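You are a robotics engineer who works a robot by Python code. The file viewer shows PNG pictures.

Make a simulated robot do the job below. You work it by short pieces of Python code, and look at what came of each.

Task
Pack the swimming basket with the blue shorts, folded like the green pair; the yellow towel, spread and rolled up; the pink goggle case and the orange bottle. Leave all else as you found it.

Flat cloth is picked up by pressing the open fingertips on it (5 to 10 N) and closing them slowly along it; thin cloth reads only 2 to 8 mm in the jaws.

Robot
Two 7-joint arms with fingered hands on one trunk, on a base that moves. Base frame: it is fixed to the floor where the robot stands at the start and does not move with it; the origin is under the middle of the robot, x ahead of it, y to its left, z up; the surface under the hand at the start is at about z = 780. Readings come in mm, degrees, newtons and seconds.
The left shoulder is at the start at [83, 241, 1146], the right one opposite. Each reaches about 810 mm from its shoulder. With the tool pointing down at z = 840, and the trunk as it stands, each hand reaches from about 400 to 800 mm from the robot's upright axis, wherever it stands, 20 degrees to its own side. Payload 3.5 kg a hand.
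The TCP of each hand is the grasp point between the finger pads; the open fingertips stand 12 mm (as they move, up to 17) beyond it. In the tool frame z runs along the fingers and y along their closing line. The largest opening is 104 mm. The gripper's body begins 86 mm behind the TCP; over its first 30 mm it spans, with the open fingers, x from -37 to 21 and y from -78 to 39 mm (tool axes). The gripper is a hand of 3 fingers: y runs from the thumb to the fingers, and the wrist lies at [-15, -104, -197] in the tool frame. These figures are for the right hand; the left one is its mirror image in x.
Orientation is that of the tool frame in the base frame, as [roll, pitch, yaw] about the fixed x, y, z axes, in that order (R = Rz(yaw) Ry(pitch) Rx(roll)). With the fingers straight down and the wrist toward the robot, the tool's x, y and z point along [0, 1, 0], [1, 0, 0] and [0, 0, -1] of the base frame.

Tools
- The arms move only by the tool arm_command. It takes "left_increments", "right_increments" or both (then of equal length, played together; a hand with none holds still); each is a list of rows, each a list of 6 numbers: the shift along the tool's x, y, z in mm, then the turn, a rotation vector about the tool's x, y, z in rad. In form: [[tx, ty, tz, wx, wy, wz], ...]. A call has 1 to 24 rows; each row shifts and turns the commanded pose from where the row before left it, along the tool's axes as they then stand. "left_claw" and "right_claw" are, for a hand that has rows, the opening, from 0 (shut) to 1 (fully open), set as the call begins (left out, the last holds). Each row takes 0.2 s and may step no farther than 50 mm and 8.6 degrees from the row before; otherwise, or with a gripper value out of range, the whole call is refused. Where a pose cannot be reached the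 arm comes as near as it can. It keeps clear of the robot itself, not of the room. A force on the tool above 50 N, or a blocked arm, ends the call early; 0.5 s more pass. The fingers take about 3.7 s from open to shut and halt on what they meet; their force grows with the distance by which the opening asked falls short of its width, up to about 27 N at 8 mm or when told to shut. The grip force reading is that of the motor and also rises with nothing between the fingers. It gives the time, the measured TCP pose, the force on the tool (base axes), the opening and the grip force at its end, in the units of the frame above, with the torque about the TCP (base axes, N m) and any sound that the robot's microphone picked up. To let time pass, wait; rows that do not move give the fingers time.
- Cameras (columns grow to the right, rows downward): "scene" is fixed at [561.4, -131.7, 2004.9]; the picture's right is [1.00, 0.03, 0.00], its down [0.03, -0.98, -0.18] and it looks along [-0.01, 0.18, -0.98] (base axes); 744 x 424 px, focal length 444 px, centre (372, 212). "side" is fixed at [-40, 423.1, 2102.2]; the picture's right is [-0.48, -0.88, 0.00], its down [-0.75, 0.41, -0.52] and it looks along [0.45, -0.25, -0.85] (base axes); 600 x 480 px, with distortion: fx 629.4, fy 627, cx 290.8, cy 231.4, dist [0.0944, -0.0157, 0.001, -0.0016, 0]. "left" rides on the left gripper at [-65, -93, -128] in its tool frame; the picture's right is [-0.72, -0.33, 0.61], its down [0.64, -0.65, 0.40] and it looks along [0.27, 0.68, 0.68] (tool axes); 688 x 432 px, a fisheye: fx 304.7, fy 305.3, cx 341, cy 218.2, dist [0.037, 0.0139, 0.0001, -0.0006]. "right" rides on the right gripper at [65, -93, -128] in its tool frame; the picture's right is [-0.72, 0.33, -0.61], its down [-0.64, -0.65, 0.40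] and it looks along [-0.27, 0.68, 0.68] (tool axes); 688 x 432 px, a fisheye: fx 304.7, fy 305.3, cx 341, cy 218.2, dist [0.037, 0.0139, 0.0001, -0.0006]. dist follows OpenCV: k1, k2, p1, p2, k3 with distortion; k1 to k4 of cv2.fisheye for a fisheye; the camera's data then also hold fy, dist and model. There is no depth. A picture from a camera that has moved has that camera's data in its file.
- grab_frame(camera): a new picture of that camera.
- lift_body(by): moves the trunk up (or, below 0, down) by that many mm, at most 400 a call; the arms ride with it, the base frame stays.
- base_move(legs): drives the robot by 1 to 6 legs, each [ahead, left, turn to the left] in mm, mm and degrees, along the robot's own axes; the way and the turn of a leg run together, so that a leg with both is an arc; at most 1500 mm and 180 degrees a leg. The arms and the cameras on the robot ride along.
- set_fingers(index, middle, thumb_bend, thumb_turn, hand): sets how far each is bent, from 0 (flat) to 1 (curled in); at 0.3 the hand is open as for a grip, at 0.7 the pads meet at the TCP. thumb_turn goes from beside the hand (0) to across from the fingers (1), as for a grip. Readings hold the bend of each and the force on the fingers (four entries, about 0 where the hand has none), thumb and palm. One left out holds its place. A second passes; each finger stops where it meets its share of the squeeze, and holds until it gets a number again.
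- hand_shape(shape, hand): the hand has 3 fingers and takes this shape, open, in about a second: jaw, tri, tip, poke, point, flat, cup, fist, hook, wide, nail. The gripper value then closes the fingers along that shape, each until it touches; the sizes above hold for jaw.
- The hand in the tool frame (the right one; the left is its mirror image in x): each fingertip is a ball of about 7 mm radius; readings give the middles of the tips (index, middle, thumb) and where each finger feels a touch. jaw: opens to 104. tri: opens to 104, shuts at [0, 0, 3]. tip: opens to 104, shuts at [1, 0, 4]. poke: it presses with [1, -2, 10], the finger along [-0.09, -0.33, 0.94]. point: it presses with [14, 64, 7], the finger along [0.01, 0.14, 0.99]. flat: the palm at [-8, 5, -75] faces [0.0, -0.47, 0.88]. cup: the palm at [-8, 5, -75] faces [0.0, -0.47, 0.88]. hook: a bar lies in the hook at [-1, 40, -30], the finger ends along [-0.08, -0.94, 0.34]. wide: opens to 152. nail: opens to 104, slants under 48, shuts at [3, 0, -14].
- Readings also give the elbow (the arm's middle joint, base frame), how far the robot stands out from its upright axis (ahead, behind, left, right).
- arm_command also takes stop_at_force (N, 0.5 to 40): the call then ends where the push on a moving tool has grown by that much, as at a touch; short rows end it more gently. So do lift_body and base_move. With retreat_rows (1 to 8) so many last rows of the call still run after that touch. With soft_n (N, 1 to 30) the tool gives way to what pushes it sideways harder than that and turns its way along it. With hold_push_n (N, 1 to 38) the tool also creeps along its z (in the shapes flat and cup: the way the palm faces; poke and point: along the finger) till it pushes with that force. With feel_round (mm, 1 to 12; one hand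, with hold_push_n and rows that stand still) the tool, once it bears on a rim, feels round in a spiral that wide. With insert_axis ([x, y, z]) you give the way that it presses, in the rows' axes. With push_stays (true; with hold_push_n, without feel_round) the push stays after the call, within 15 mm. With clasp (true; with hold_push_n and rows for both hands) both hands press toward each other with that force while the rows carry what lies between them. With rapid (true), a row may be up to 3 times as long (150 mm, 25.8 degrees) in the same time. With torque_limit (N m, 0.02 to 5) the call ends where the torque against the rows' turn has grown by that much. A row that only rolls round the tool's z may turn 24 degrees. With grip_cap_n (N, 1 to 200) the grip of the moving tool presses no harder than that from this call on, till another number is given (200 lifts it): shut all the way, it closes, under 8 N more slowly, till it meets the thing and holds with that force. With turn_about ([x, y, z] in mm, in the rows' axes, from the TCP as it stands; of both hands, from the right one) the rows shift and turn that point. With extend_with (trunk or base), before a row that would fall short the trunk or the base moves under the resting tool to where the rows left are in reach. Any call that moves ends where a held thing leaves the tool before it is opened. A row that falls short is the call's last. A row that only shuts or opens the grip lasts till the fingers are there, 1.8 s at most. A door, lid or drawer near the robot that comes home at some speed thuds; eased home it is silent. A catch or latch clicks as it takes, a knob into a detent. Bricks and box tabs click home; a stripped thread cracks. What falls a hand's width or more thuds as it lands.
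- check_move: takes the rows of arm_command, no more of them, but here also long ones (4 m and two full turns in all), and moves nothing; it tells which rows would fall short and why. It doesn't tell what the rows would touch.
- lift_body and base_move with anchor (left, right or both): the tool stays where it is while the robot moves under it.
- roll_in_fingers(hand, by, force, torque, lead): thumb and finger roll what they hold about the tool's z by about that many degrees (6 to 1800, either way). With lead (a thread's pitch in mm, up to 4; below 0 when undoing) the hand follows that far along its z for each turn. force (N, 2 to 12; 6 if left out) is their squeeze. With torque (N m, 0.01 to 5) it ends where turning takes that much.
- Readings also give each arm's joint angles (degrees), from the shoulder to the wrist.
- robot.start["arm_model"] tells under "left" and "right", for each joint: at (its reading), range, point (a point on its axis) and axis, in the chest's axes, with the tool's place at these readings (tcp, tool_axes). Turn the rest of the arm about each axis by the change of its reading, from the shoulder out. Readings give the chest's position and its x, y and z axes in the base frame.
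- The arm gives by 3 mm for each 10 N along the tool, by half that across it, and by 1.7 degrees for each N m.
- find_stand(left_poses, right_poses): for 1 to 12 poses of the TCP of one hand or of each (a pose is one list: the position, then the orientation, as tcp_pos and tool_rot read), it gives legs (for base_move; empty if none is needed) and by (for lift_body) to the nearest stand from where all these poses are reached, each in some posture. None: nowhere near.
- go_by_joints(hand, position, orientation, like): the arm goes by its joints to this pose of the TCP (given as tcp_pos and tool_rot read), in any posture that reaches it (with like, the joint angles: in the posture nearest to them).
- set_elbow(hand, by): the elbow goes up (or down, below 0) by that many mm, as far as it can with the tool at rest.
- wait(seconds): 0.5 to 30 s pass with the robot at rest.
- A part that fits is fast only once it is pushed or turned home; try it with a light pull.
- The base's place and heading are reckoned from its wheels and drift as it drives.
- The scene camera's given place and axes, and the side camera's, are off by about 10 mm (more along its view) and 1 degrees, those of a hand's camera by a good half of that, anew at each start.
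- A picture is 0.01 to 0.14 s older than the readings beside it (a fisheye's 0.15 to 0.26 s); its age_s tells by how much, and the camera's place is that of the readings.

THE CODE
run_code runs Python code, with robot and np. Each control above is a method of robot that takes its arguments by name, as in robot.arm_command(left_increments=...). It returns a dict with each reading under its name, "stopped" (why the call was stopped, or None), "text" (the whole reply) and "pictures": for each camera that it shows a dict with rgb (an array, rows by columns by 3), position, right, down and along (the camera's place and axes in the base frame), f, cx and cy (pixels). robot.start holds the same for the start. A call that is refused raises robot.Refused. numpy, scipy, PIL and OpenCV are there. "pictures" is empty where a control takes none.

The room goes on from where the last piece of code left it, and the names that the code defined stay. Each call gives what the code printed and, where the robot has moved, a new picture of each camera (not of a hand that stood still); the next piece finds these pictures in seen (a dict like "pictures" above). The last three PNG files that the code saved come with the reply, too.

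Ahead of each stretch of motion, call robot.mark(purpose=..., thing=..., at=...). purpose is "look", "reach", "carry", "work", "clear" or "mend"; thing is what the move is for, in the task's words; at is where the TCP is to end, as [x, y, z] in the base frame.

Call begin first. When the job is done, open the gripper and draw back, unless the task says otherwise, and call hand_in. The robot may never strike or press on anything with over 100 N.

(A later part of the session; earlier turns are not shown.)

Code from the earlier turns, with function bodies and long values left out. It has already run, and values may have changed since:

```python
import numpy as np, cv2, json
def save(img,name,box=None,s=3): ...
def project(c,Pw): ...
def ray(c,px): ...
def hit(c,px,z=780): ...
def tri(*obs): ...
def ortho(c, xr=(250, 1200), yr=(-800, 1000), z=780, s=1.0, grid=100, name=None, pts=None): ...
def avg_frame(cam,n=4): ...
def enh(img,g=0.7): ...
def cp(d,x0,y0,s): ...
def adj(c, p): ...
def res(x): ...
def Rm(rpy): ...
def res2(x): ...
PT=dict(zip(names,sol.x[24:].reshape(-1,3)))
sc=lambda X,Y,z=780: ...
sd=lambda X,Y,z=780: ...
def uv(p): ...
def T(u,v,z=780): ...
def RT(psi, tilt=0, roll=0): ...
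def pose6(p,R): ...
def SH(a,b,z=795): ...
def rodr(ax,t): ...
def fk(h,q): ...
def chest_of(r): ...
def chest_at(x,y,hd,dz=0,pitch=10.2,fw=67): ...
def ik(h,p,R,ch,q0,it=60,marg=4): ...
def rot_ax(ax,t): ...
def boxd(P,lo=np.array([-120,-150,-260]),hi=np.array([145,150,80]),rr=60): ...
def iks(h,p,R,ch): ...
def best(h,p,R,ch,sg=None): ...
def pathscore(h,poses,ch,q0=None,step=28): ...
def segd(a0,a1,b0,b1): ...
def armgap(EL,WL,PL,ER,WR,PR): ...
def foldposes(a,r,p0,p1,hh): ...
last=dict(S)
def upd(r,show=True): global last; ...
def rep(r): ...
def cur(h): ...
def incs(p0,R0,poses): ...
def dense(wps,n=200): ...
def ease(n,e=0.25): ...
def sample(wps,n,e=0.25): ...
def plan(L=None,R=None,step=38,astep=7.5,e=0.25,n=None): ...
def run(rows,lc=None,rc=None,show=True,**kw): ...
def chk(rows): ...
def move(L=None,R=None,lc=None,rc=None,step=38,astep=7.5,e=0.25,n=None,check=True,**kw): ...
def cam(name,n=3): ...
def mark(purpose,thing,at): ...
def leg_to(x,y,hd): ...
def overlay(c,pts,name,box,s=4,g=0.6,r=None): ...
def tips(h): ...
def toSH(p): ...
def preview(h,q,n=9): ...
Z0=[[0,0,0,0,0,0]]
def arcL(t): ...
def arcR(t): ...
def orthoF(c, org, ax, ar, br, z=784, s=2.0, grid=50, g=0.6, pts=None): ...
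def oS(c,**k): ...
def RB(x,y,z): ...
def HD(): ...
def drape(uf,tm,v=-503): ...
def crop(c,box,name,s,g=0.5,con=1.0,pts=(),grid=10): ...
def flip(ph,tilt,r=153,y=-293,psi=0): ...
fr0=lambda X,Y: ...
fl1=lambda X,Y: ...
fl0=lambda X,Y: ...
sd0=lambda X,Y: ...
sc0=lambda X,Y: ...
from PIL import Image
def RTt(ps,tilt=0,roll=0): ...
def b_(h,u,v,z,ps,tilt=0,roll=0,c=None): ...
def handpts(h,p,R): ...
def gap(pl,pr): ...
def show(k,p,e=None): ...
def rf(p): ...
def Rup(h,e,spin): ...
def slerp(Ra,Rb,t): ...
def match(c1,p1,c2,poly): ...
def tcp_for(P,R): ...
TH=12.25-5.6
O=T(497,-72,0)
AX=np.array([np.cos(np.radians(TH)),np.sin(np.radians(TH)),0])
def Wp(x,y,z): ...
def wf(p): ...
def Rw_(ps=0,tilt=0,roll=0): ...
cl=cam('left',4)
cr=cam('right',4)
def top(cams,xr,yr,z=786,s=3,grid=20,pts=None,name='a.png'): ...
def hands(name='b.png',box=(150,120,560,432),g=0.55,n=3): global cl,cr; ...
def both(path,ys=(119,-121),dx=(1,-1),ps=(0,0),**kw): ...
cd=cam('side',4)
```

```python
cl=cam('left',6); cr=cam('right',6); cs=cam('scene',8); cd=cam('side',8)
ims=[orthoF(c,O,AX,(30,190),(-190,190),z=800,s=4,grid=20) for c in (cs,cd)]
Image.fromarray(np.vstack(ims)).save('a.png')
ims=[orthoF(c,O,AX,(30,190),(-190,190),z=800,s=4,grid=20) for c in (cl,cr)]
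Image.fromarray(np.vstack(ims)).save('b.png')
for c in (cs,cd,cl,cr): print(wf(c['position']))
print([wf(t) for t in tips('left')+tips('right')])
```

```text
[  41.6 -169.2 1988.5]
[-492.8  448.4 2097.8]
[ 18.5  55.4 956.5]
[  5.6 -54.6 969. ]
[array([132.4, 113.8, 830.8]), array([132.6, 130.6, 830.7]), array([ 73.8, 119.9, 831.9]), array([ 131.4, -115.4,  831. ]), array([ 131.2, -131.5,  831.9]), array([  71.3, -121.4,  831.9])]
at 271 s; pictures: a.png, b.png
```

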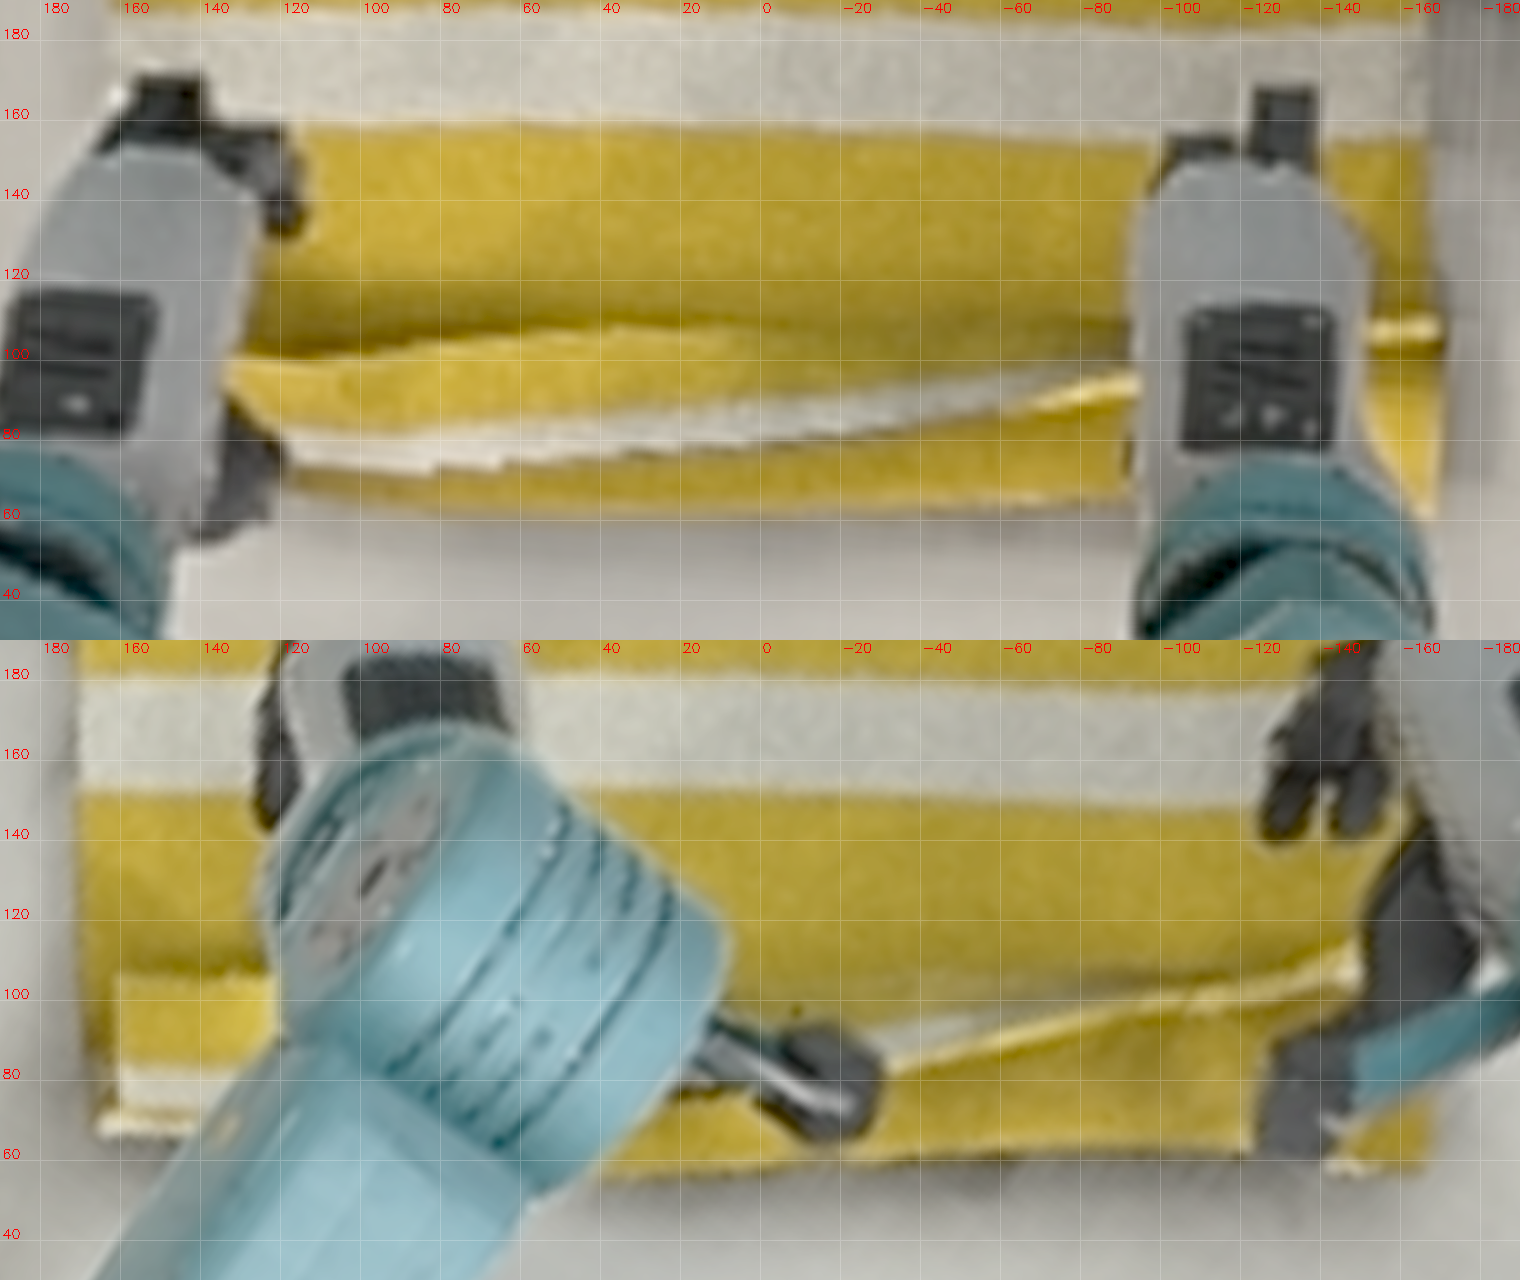

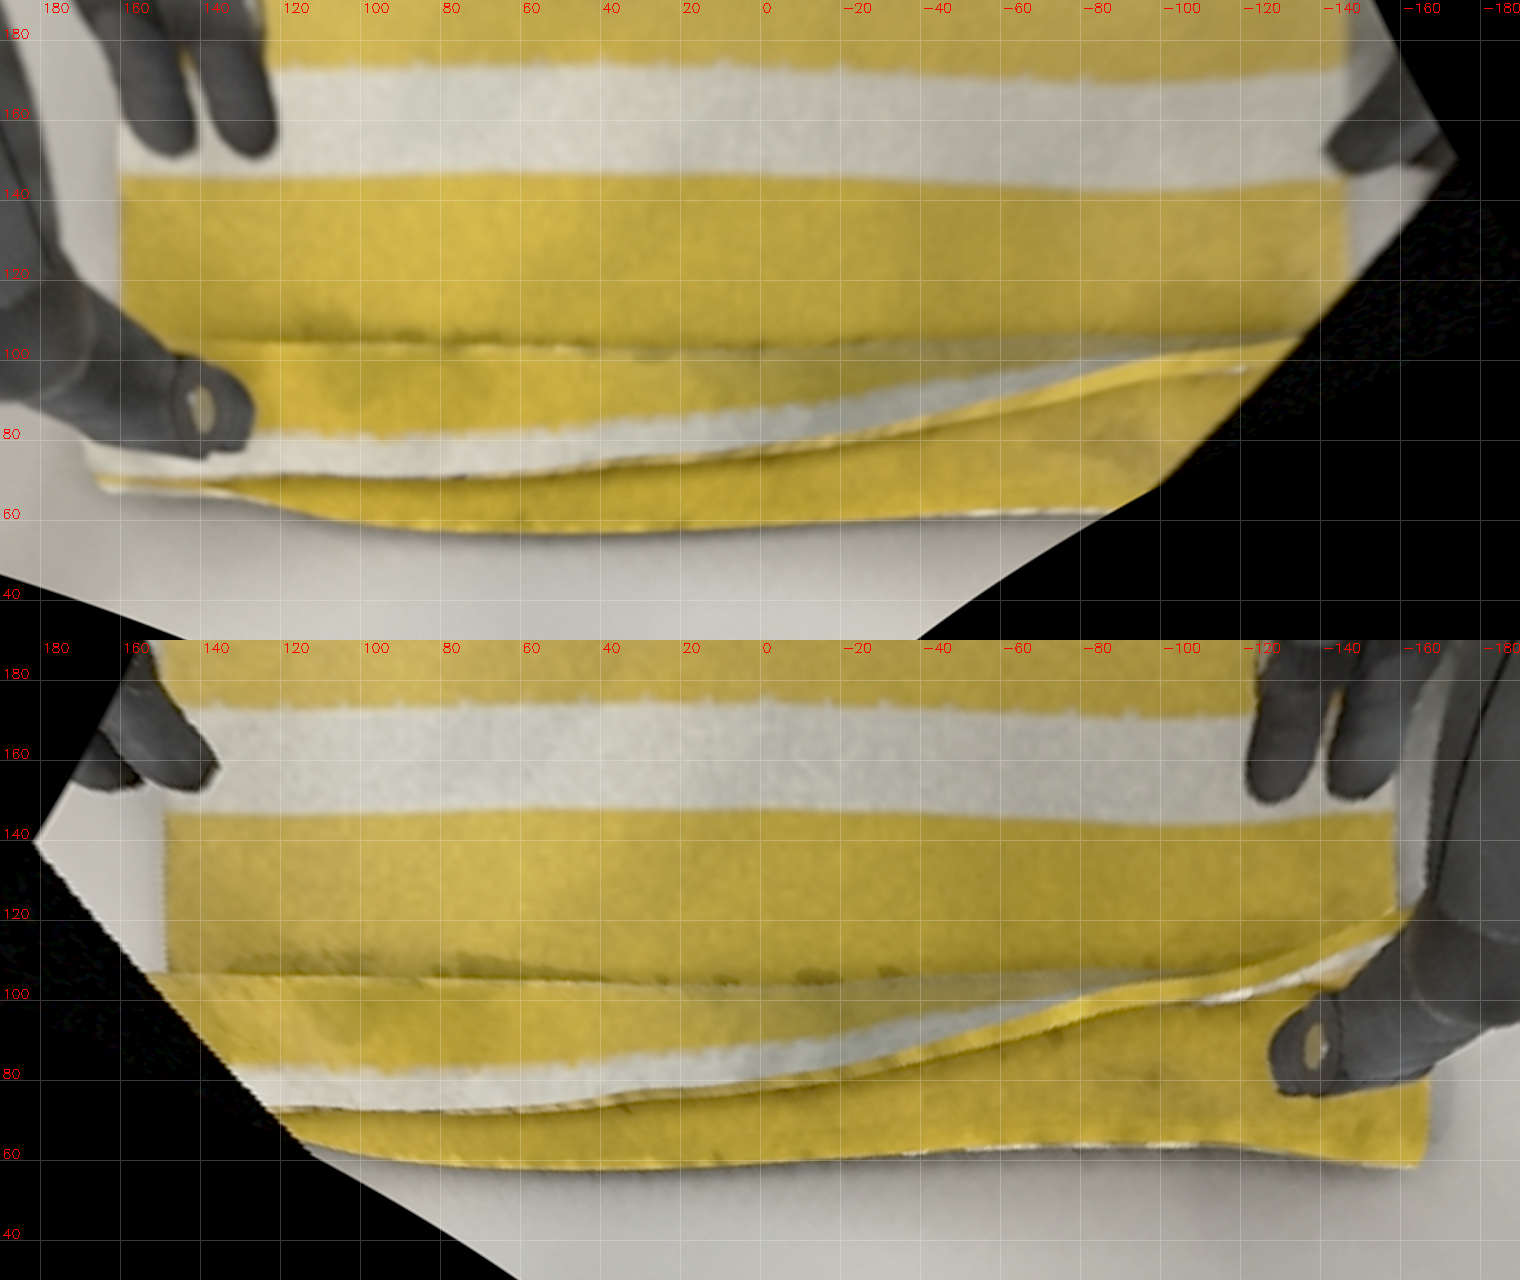

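```python
def chw(x,dz=-50):
    p=Wp(x,0,0); pitch=np.interp(dz,[-150,-50,0,250],[19.2,13.2,10.2,1.4]); fw=np.interp(dz,[-150,-50,0,250],[113,79,62,6])
    return chest_at(p[0],p[1],TH,dz=dz,pitch=pitch,fw=fw)
for dz in (-50,50):
  for xb in (-420,-380,-340,-300):
    out=[]
    for x,z,t in [(92,797,0),(110,840,-20),(150,812,-35),(150,812,-50),(150,812,-65),(130,760,26)]:
        m,q,E,_=best('right',Wp(x,-100,z),Rw_(8,t),chw(xb,dz),-1); out.append(round(m))
    print(dz,xb,out)
print(wf(np.r_[last['robot x, y, heading'][:2],0]))
```

```text
-50 -420 [25, 44, 31, 2, -99, 28]
-50 -380 [17, 35, 40, 21, -99, 21]
-50 -340 [9, 26, 39, 34, 13, 14]
-50 -300 [2, 17, 38, 35, 27, 9]
50 -420 [42, 47, 7, -99, -99, 51]
50 -380 [34, 46, 26, -99, -99, 43]
50 -340 [26, 38, 43, 15, -99, 37]
50 -300 [19, 29, 43, 33, 5, 31]
[-586.6   -3.6    0. ]
at 271 s; pictures: none, as the robot has not moved
```

```python
g=Wp(-385,0,0); lg=leg_to(g[0],g[1],TH); print(lg)
mark('reach','yellow towel',Wp(90,80,803))
r=upd(robot.base_move(legs=[lg],anchor='both'))
print(wf(np.r_[last['robot x, y, heading'][:2],0]),last['robot x, y, heading'])
r=move([(Wp(92,76,815),Rw_(-9,5))],[(Wp(99,-98,815),Rw_(9,5))],step=14)
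print([wf(t) for t in tips('left')+tips('right')],gap(cur('left'),cur('right')))
cl=cam('left',4); cr=cam('right',4)
ims=[orthoF(c,O,AX,(30,190),(-190,190),z=794,s=4,grid=20,pts=tips('left')+tips('right')) for c in (cl,cr)]
Image.fromarray(np.vstack(ims)).save('a.png')
```

```text
[201.61413647189448, 4.022433966654503, 0.25]
t 275.1 stopped: None
  left [595.1, 163.9, 835.1] [179.9, 0.3, 96.9] F [0.1, 0.4, 0.6] open 43.9 grip 0.0 q [46.0, 21.0, -41.0, 127.0, 14.0, -110.0, 49.0]
  right [621.3, -75.0, 834.9] [179.7, 0.1, 96.8] F [-0.7, 0.2, 0.1] open 45.1 grip 0.1 q [60.0, 34.0, -57.0, 128.0, 27.0, -103.0, 66.0]
[-381.9   -1.5    0. ] [121.8, -10.6, 6.7]
every row is in reach
t 276.5 stopped: None
  left [582.7, 121.2, 814.8] [174.9, 0.1, 87.6] F [0.1, 0.4, -0.1] open 43.9 grip 0.1 q [43.0, 21.0, -48.0, 130.0, 8.0, -101.0, 47.0]
  right [610.5, -50.5, 814.8] [174.9, 0.0, 105.7] F [-0.2, -0.1, 0.9] open 45.1 grip 0.0 q [57.0, 34.0, -62.0, 130.0, 20.0, -94.0, 63.0]
  >> left joints allow a turn about the tool's z of: [240.0, -20.0] | right joints allow a turn about the tool's z of: [30.0, -240.0]
[array([118.9,  65.9, 813.3]), array([121.7,  82.4, 813.3]), array([ 62.1,  81.1, 809.4]), array([127.5, -87.3, 813.5]), array([ 130.4, -103.7,  813.2]), array([  69.3, -102.6,  809.2])] 28.6863582013914
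at 277 s; pictures: scene, right, left, side, a.png
```

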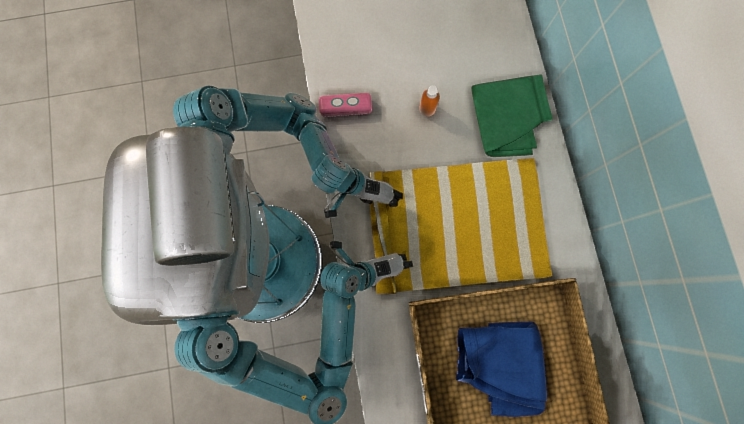

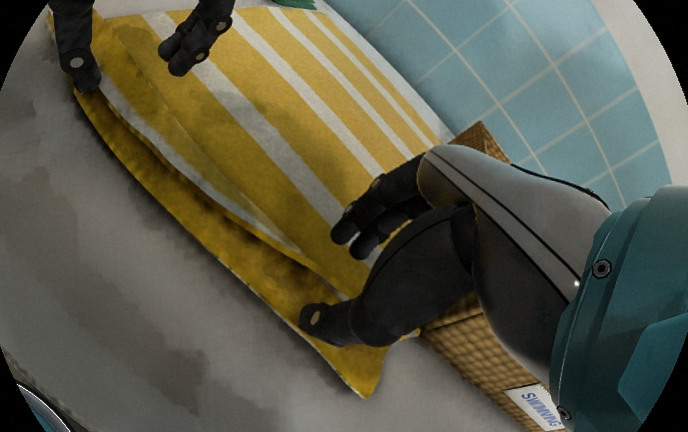

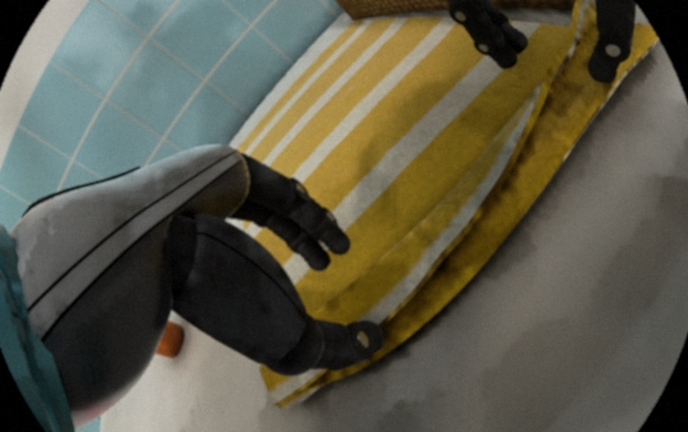

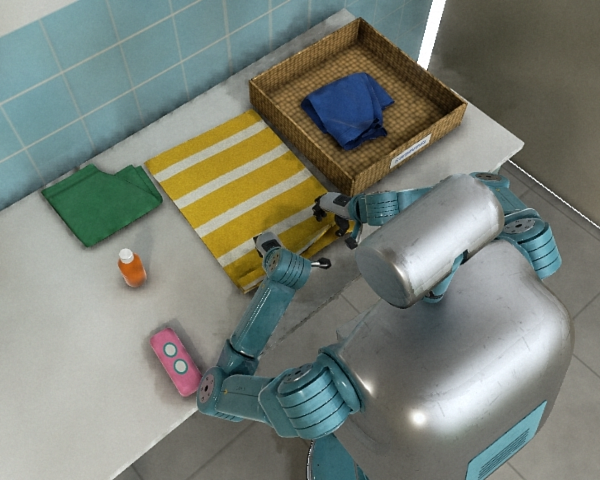

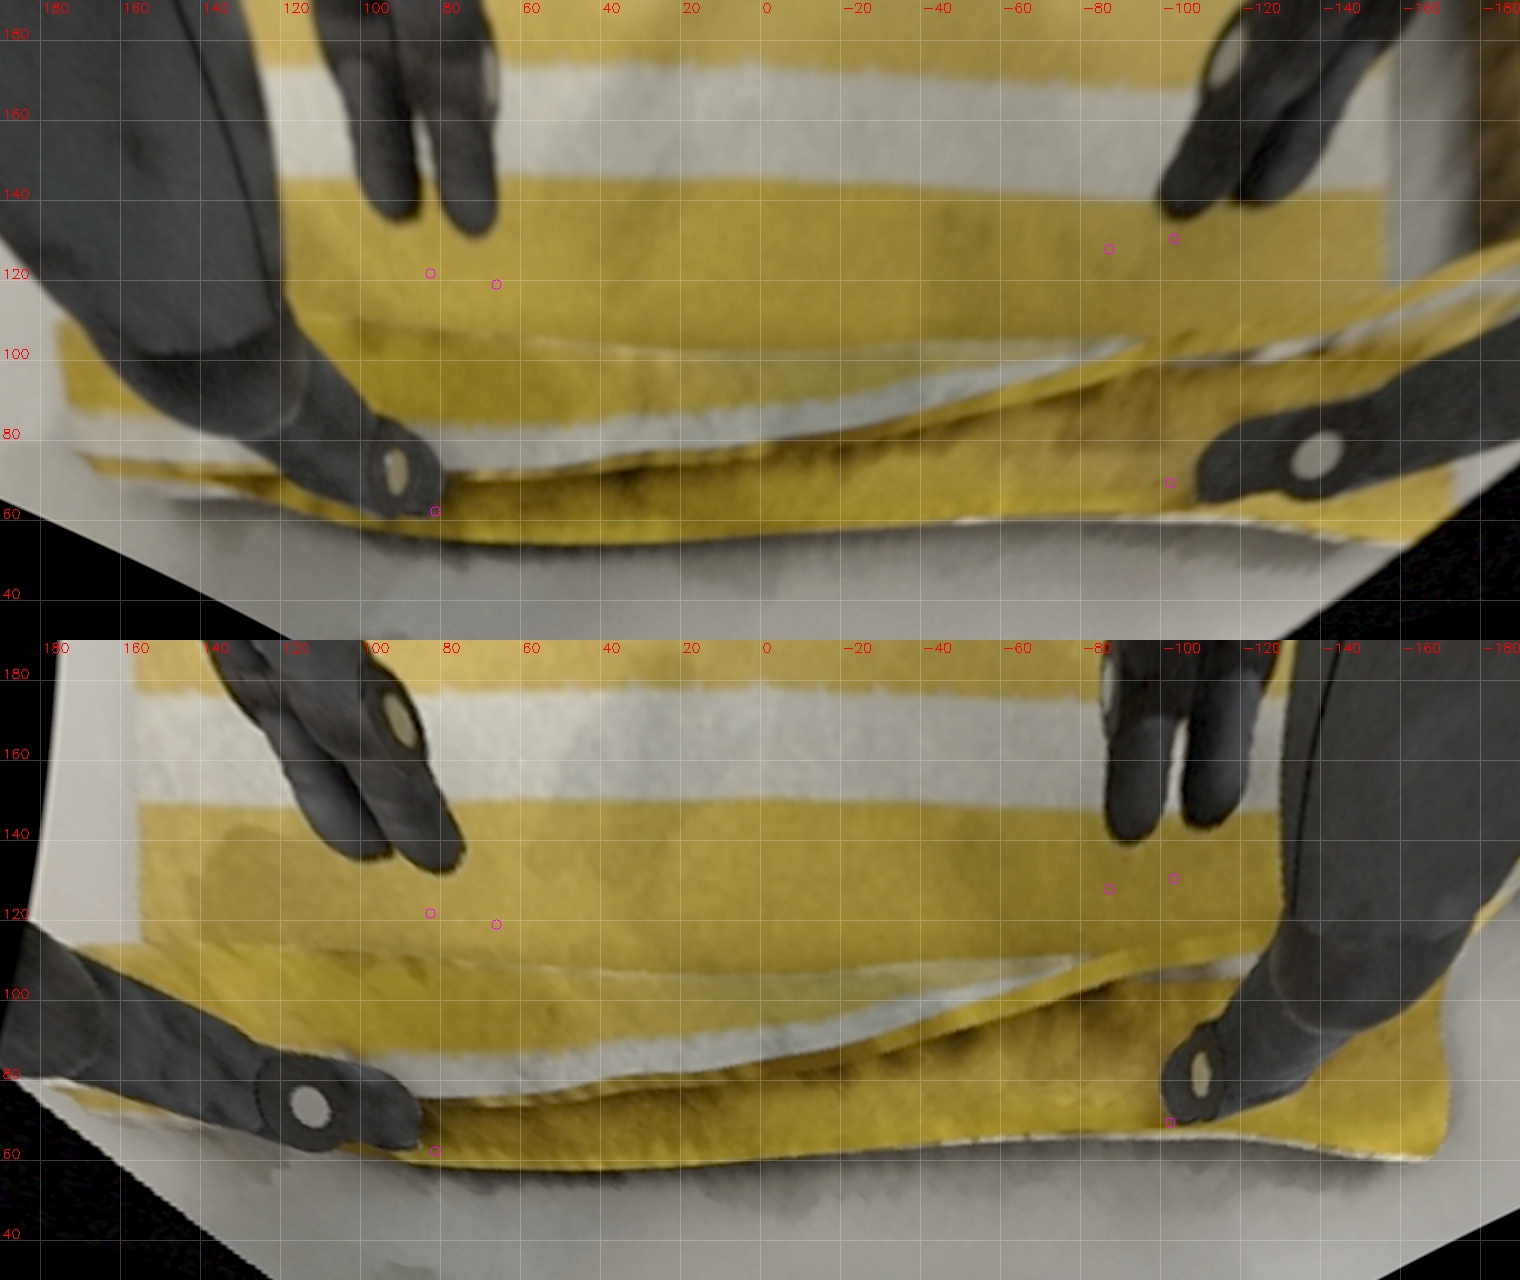

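```python
print(uv(last['left_elbow']),uv(last['right_elbow']))
mark('work','yellow towel',Wp(170,85,804))
Rl_,Rr_=Rw_(-9,5),Rw_(9,5)
r=move([(Wp(93,76,805),Rl_),(Wp(110,77,803.5),Rl_),(Wp(140,84,804),Rl_),(Wp(166,92,803),Rl_)],[(Wp(102,-98,807),Rr_),(Wp(118,-96,805),Rr_),(Wp(144,-92,804.5),Rr_),(Wp(166,-90,803),Rr_)],step=9)
print([wf(t) for t in tips('left')+tips('right')])
def tops(xr,z=792,name='a.png',n=4,cams=('left','right')):
    global cl,cr
    cl=cam('left',n); cr=cam('right',n)
    ims=[orthoF(c,O,AX,xr,(-190,190),z=z,s=4,grid=20,pts=tips('left')+tips('right')) for c in (cl,cr)]
    Image.fromarray(np.vstack(ims)).save(name)
tops((40,200))
```

```text
[409.8 266.1 853. ] [ 373.7 -451.6  916. ]
every row is in reach
t 279.6 stopped: None
  left [655.4, 145.2, 803.5] [174.9, 0.2, 87.6] F [-1.0, 0.8, 0.9] open 43.9 grip 0.0 q [47.0, 21.0, -44.0, 114.0, 14.0, -90.0, 41.0]
  right [676.7, -35.1, 803.6] [175.0, -0.1, 105.6] F [-0.8, 0.0, 0.5] open 44.9 grip 0.0 q [62.0, 30.0, -62.0, 114.0, 22.0, -85.0, 57.0]
  >> left joints allow a turn about the tool's z of: [210.0, -70.0] | right joints allow a turn about the tool's z of: [40.0, -210.0]
[array([193.8,  81.3, 802. ]), array([196.7,  97.9, 801.9]), array([137. ,  96.5, 798.1]), array([195.1, -79.7, 802.2]), array([197.9, -96.1, 801.9]), array([136.8, -94.9, 798.1])]
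at 280 s; pictures: scene, right, left, side, a.png
```

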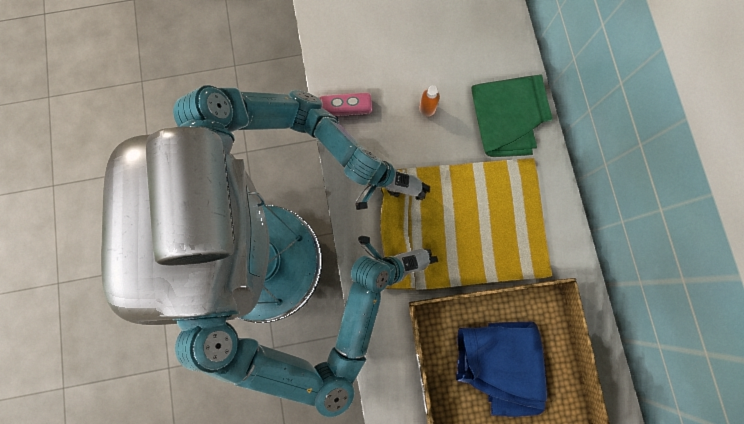

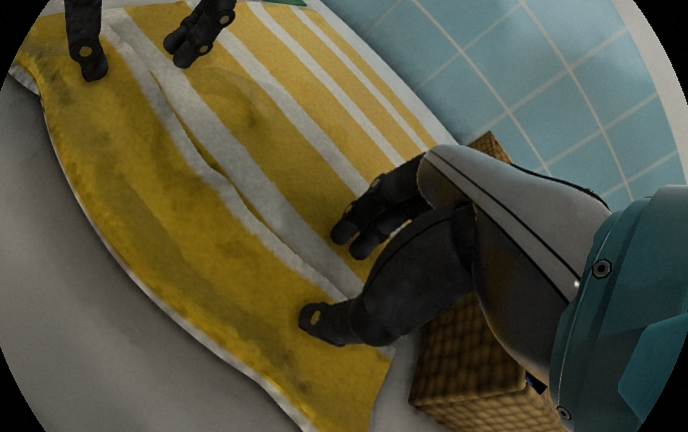

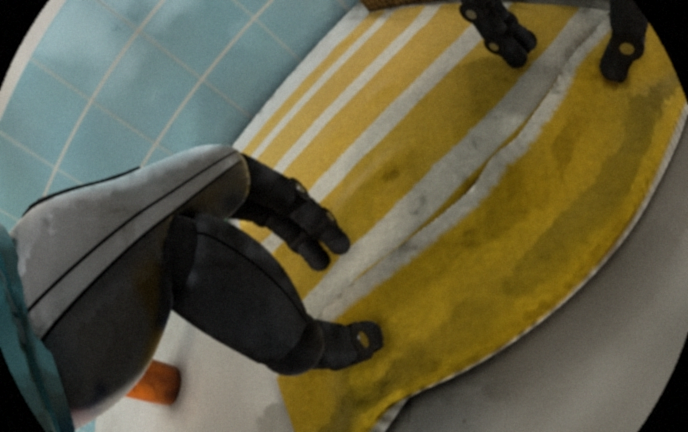

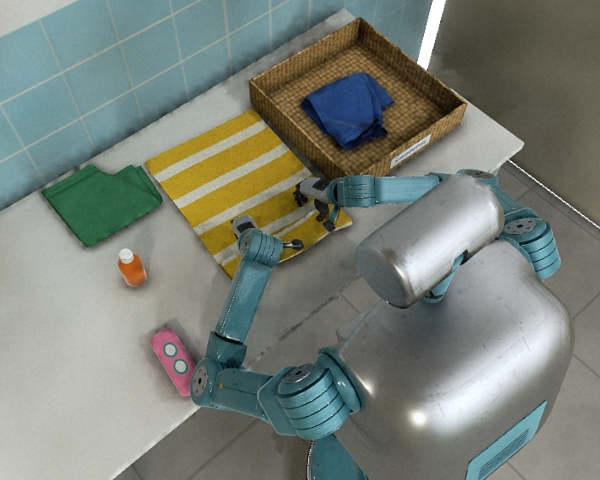

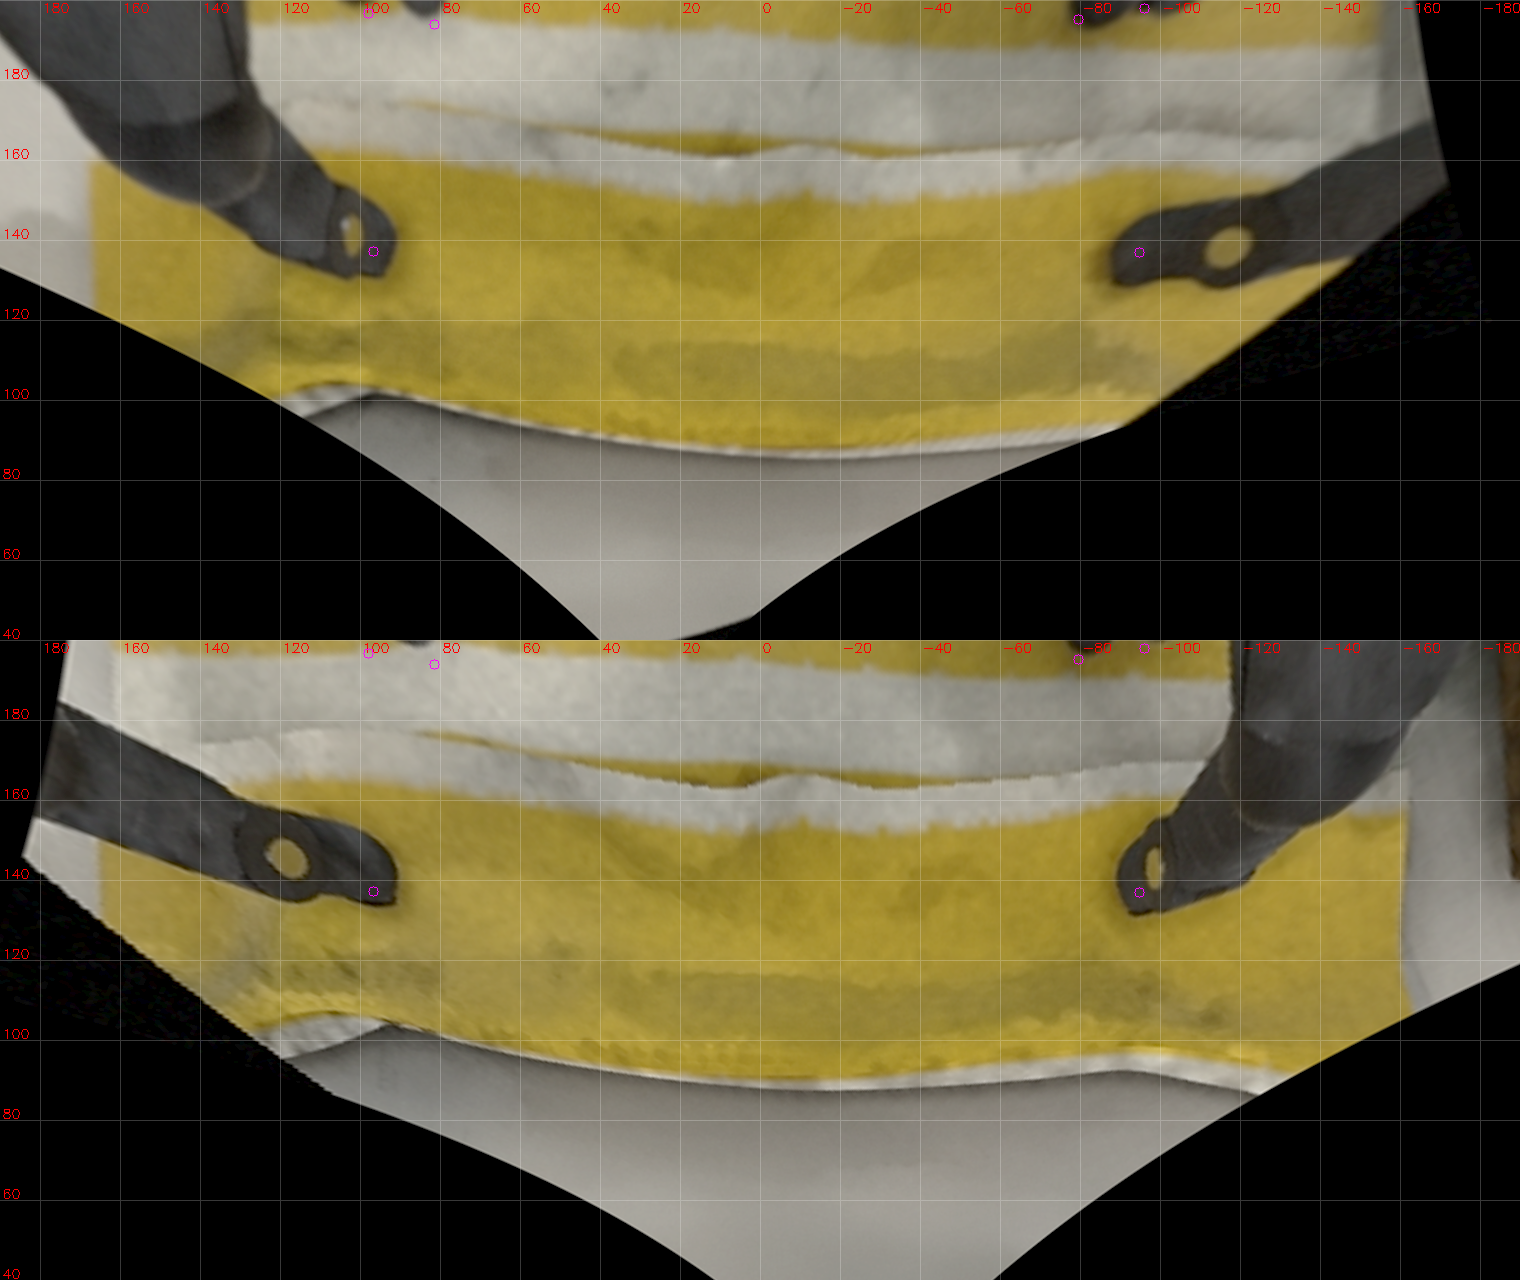

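```python
print(uv(last['left_elbow']),uv(last['right_elbow']))
cs=cam('scene',6); cd=cam('side',6)
for c,nm in ((cs,'a.png'),):
    crop(c,(290,70,400,140),nm,10,g=0.6,pts=[PT['lf'],PT['ln']],grid=0)
crop(cd,(130,310,260,430),'b.png',8,g=0.6,pts=[PT['lf'],PT['ln']],grid=0)
Image.fromarray(orthoF(cs,O,AX,(40,580),(-200,200),z=786,s=2,grid=20)).save('c.png')
```

```text
[429. 265. 868.] [ 394.8 -434.7  924. ]
at 280 s; pictures: a.png, b.png, c.png
```

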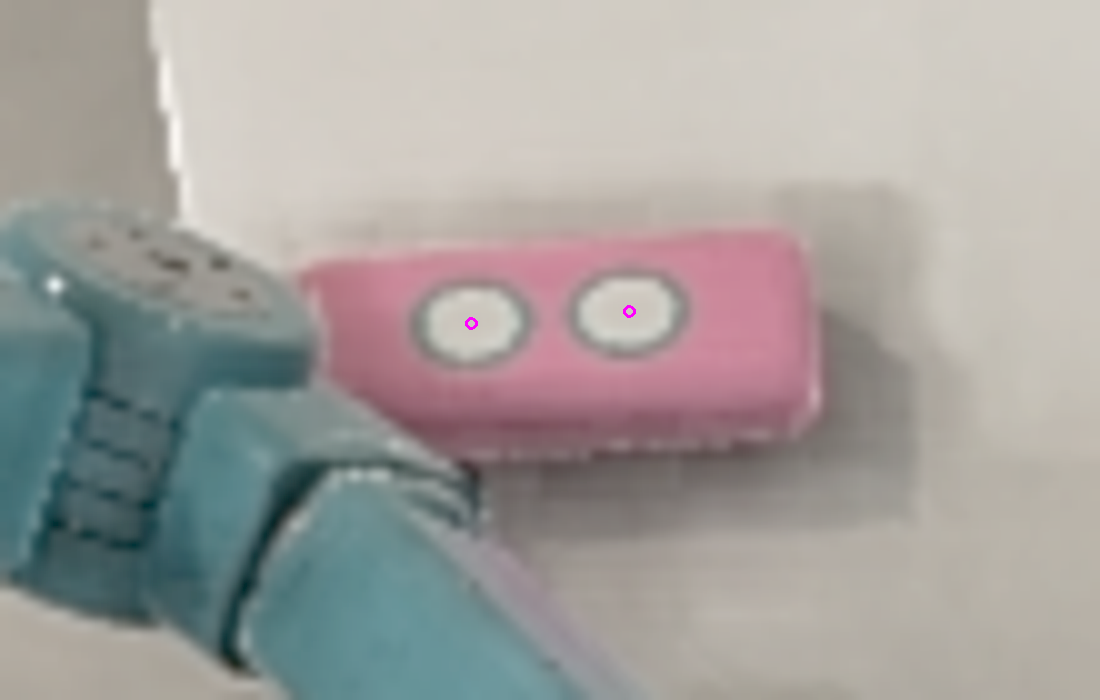

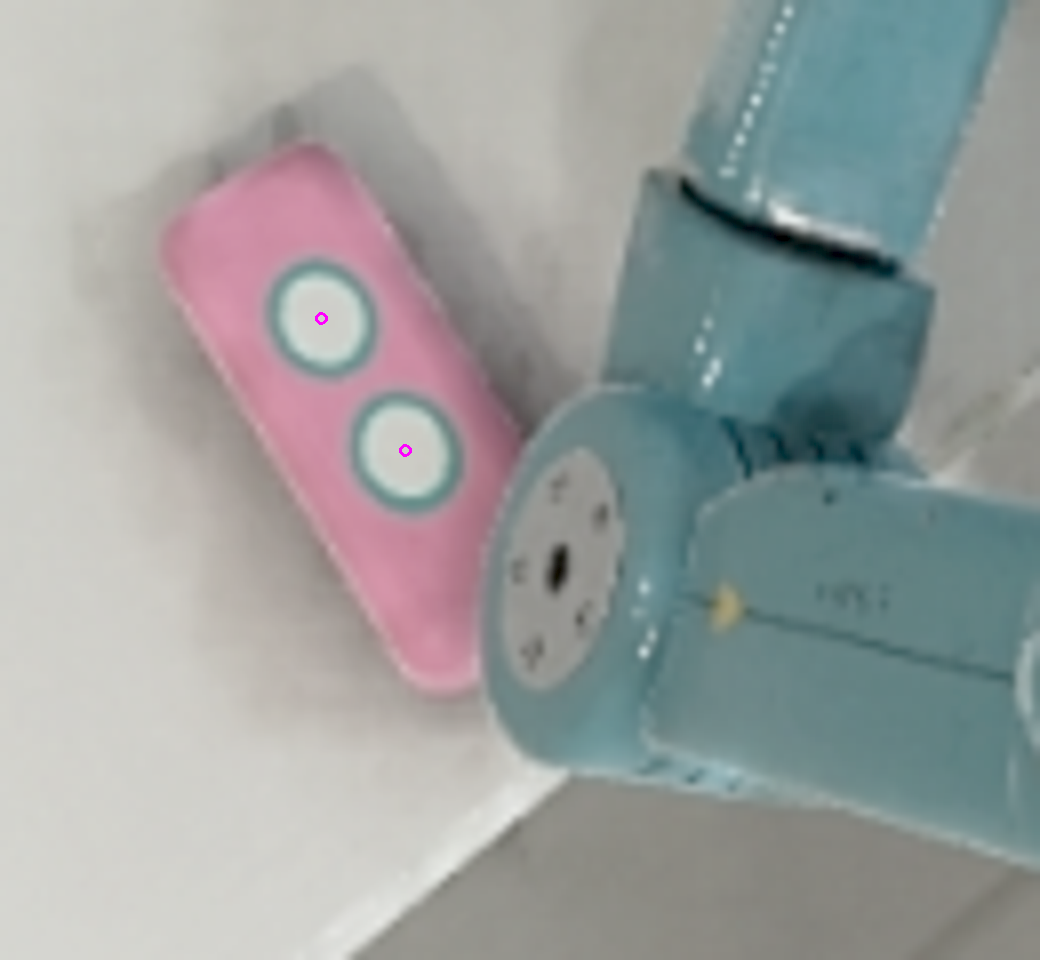

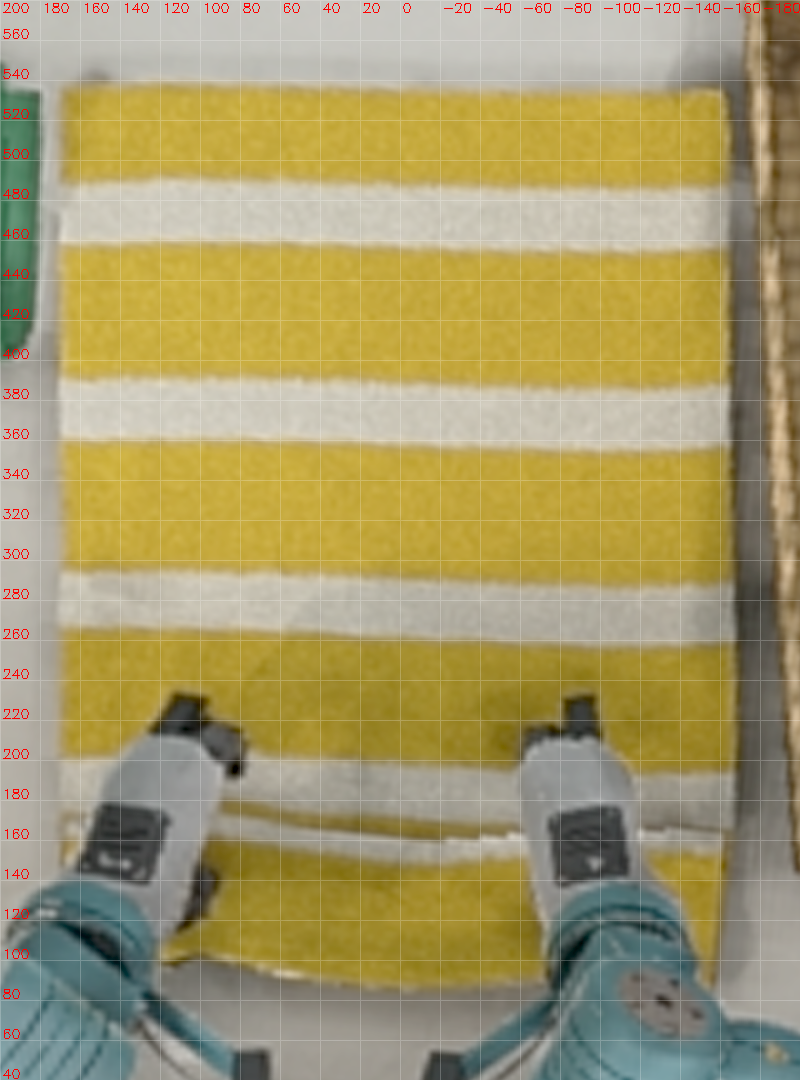

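```python
mark('reach','yellow towel',Wp(112,90,800))
r=upd(robot.set_elbow(hand='left',by=120),False); print(r['stopped'])
r=upd(robot.set_elbow(hand='right',by=65),False); print(r['stopped'])
Rl_,Rr_=Rw_(-8,12),Rw_(8,12)
r=move([(Wp(160,92,820),Rw_(-8,7)),(Wp(112,90,822),Rl_)],[(Wp(160,-88,820),Rw_(8,7)),(Wp(106,-86,822),Rr_)],lc=0.30,rc=0.30,step=14)
print(uv(last['left_elbow']),uv(last['right_elbow']))
print([wf(t) for t in tips('left')+tips('right')])
tops((50,210))
hands('b.png',(0,0,440,432))
```

```text
None
None
every row is in reach
t 284.4 stopped: None
  left [601.4, 138.0, 821.6] [167.9, -0.1, 88.7] F [-0.3, 1.1, 0.1] open 30.4 grip 0.0 q [75.0, 38.0, -84.0, 131.0, 17.0, -88.0, 81.0]
  right [616.0, -38.5, 822.1] [168.3, 0.0, 104.7] F [-0.4, -0.6, 0.7] open 30.3 grip 0.1 q [74.0, 37.0, -83.0, 132.0, 17.0, -90.0, 80.0]
  >> left joints allow a turn about the tool's z of: [250.0, -30.0] | right joints allow a turn about the tool's z of: [30.0, -250.0]
[484.1 334.8 978. ] [ 405.6 -464.6  972. ]
[array([134.3,  80.9, 822.8]), array([136.4,  98.2, 822. ]), array([ 90.2,  93.4, 813.6]), array([127. , -77.1, 822.6]), array([129. , -94.1, 822. ]), array([ 83.6, -89.3, 814. ])]
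at 284 s; pictures: scene, right, left, side, a.png, b.png
```

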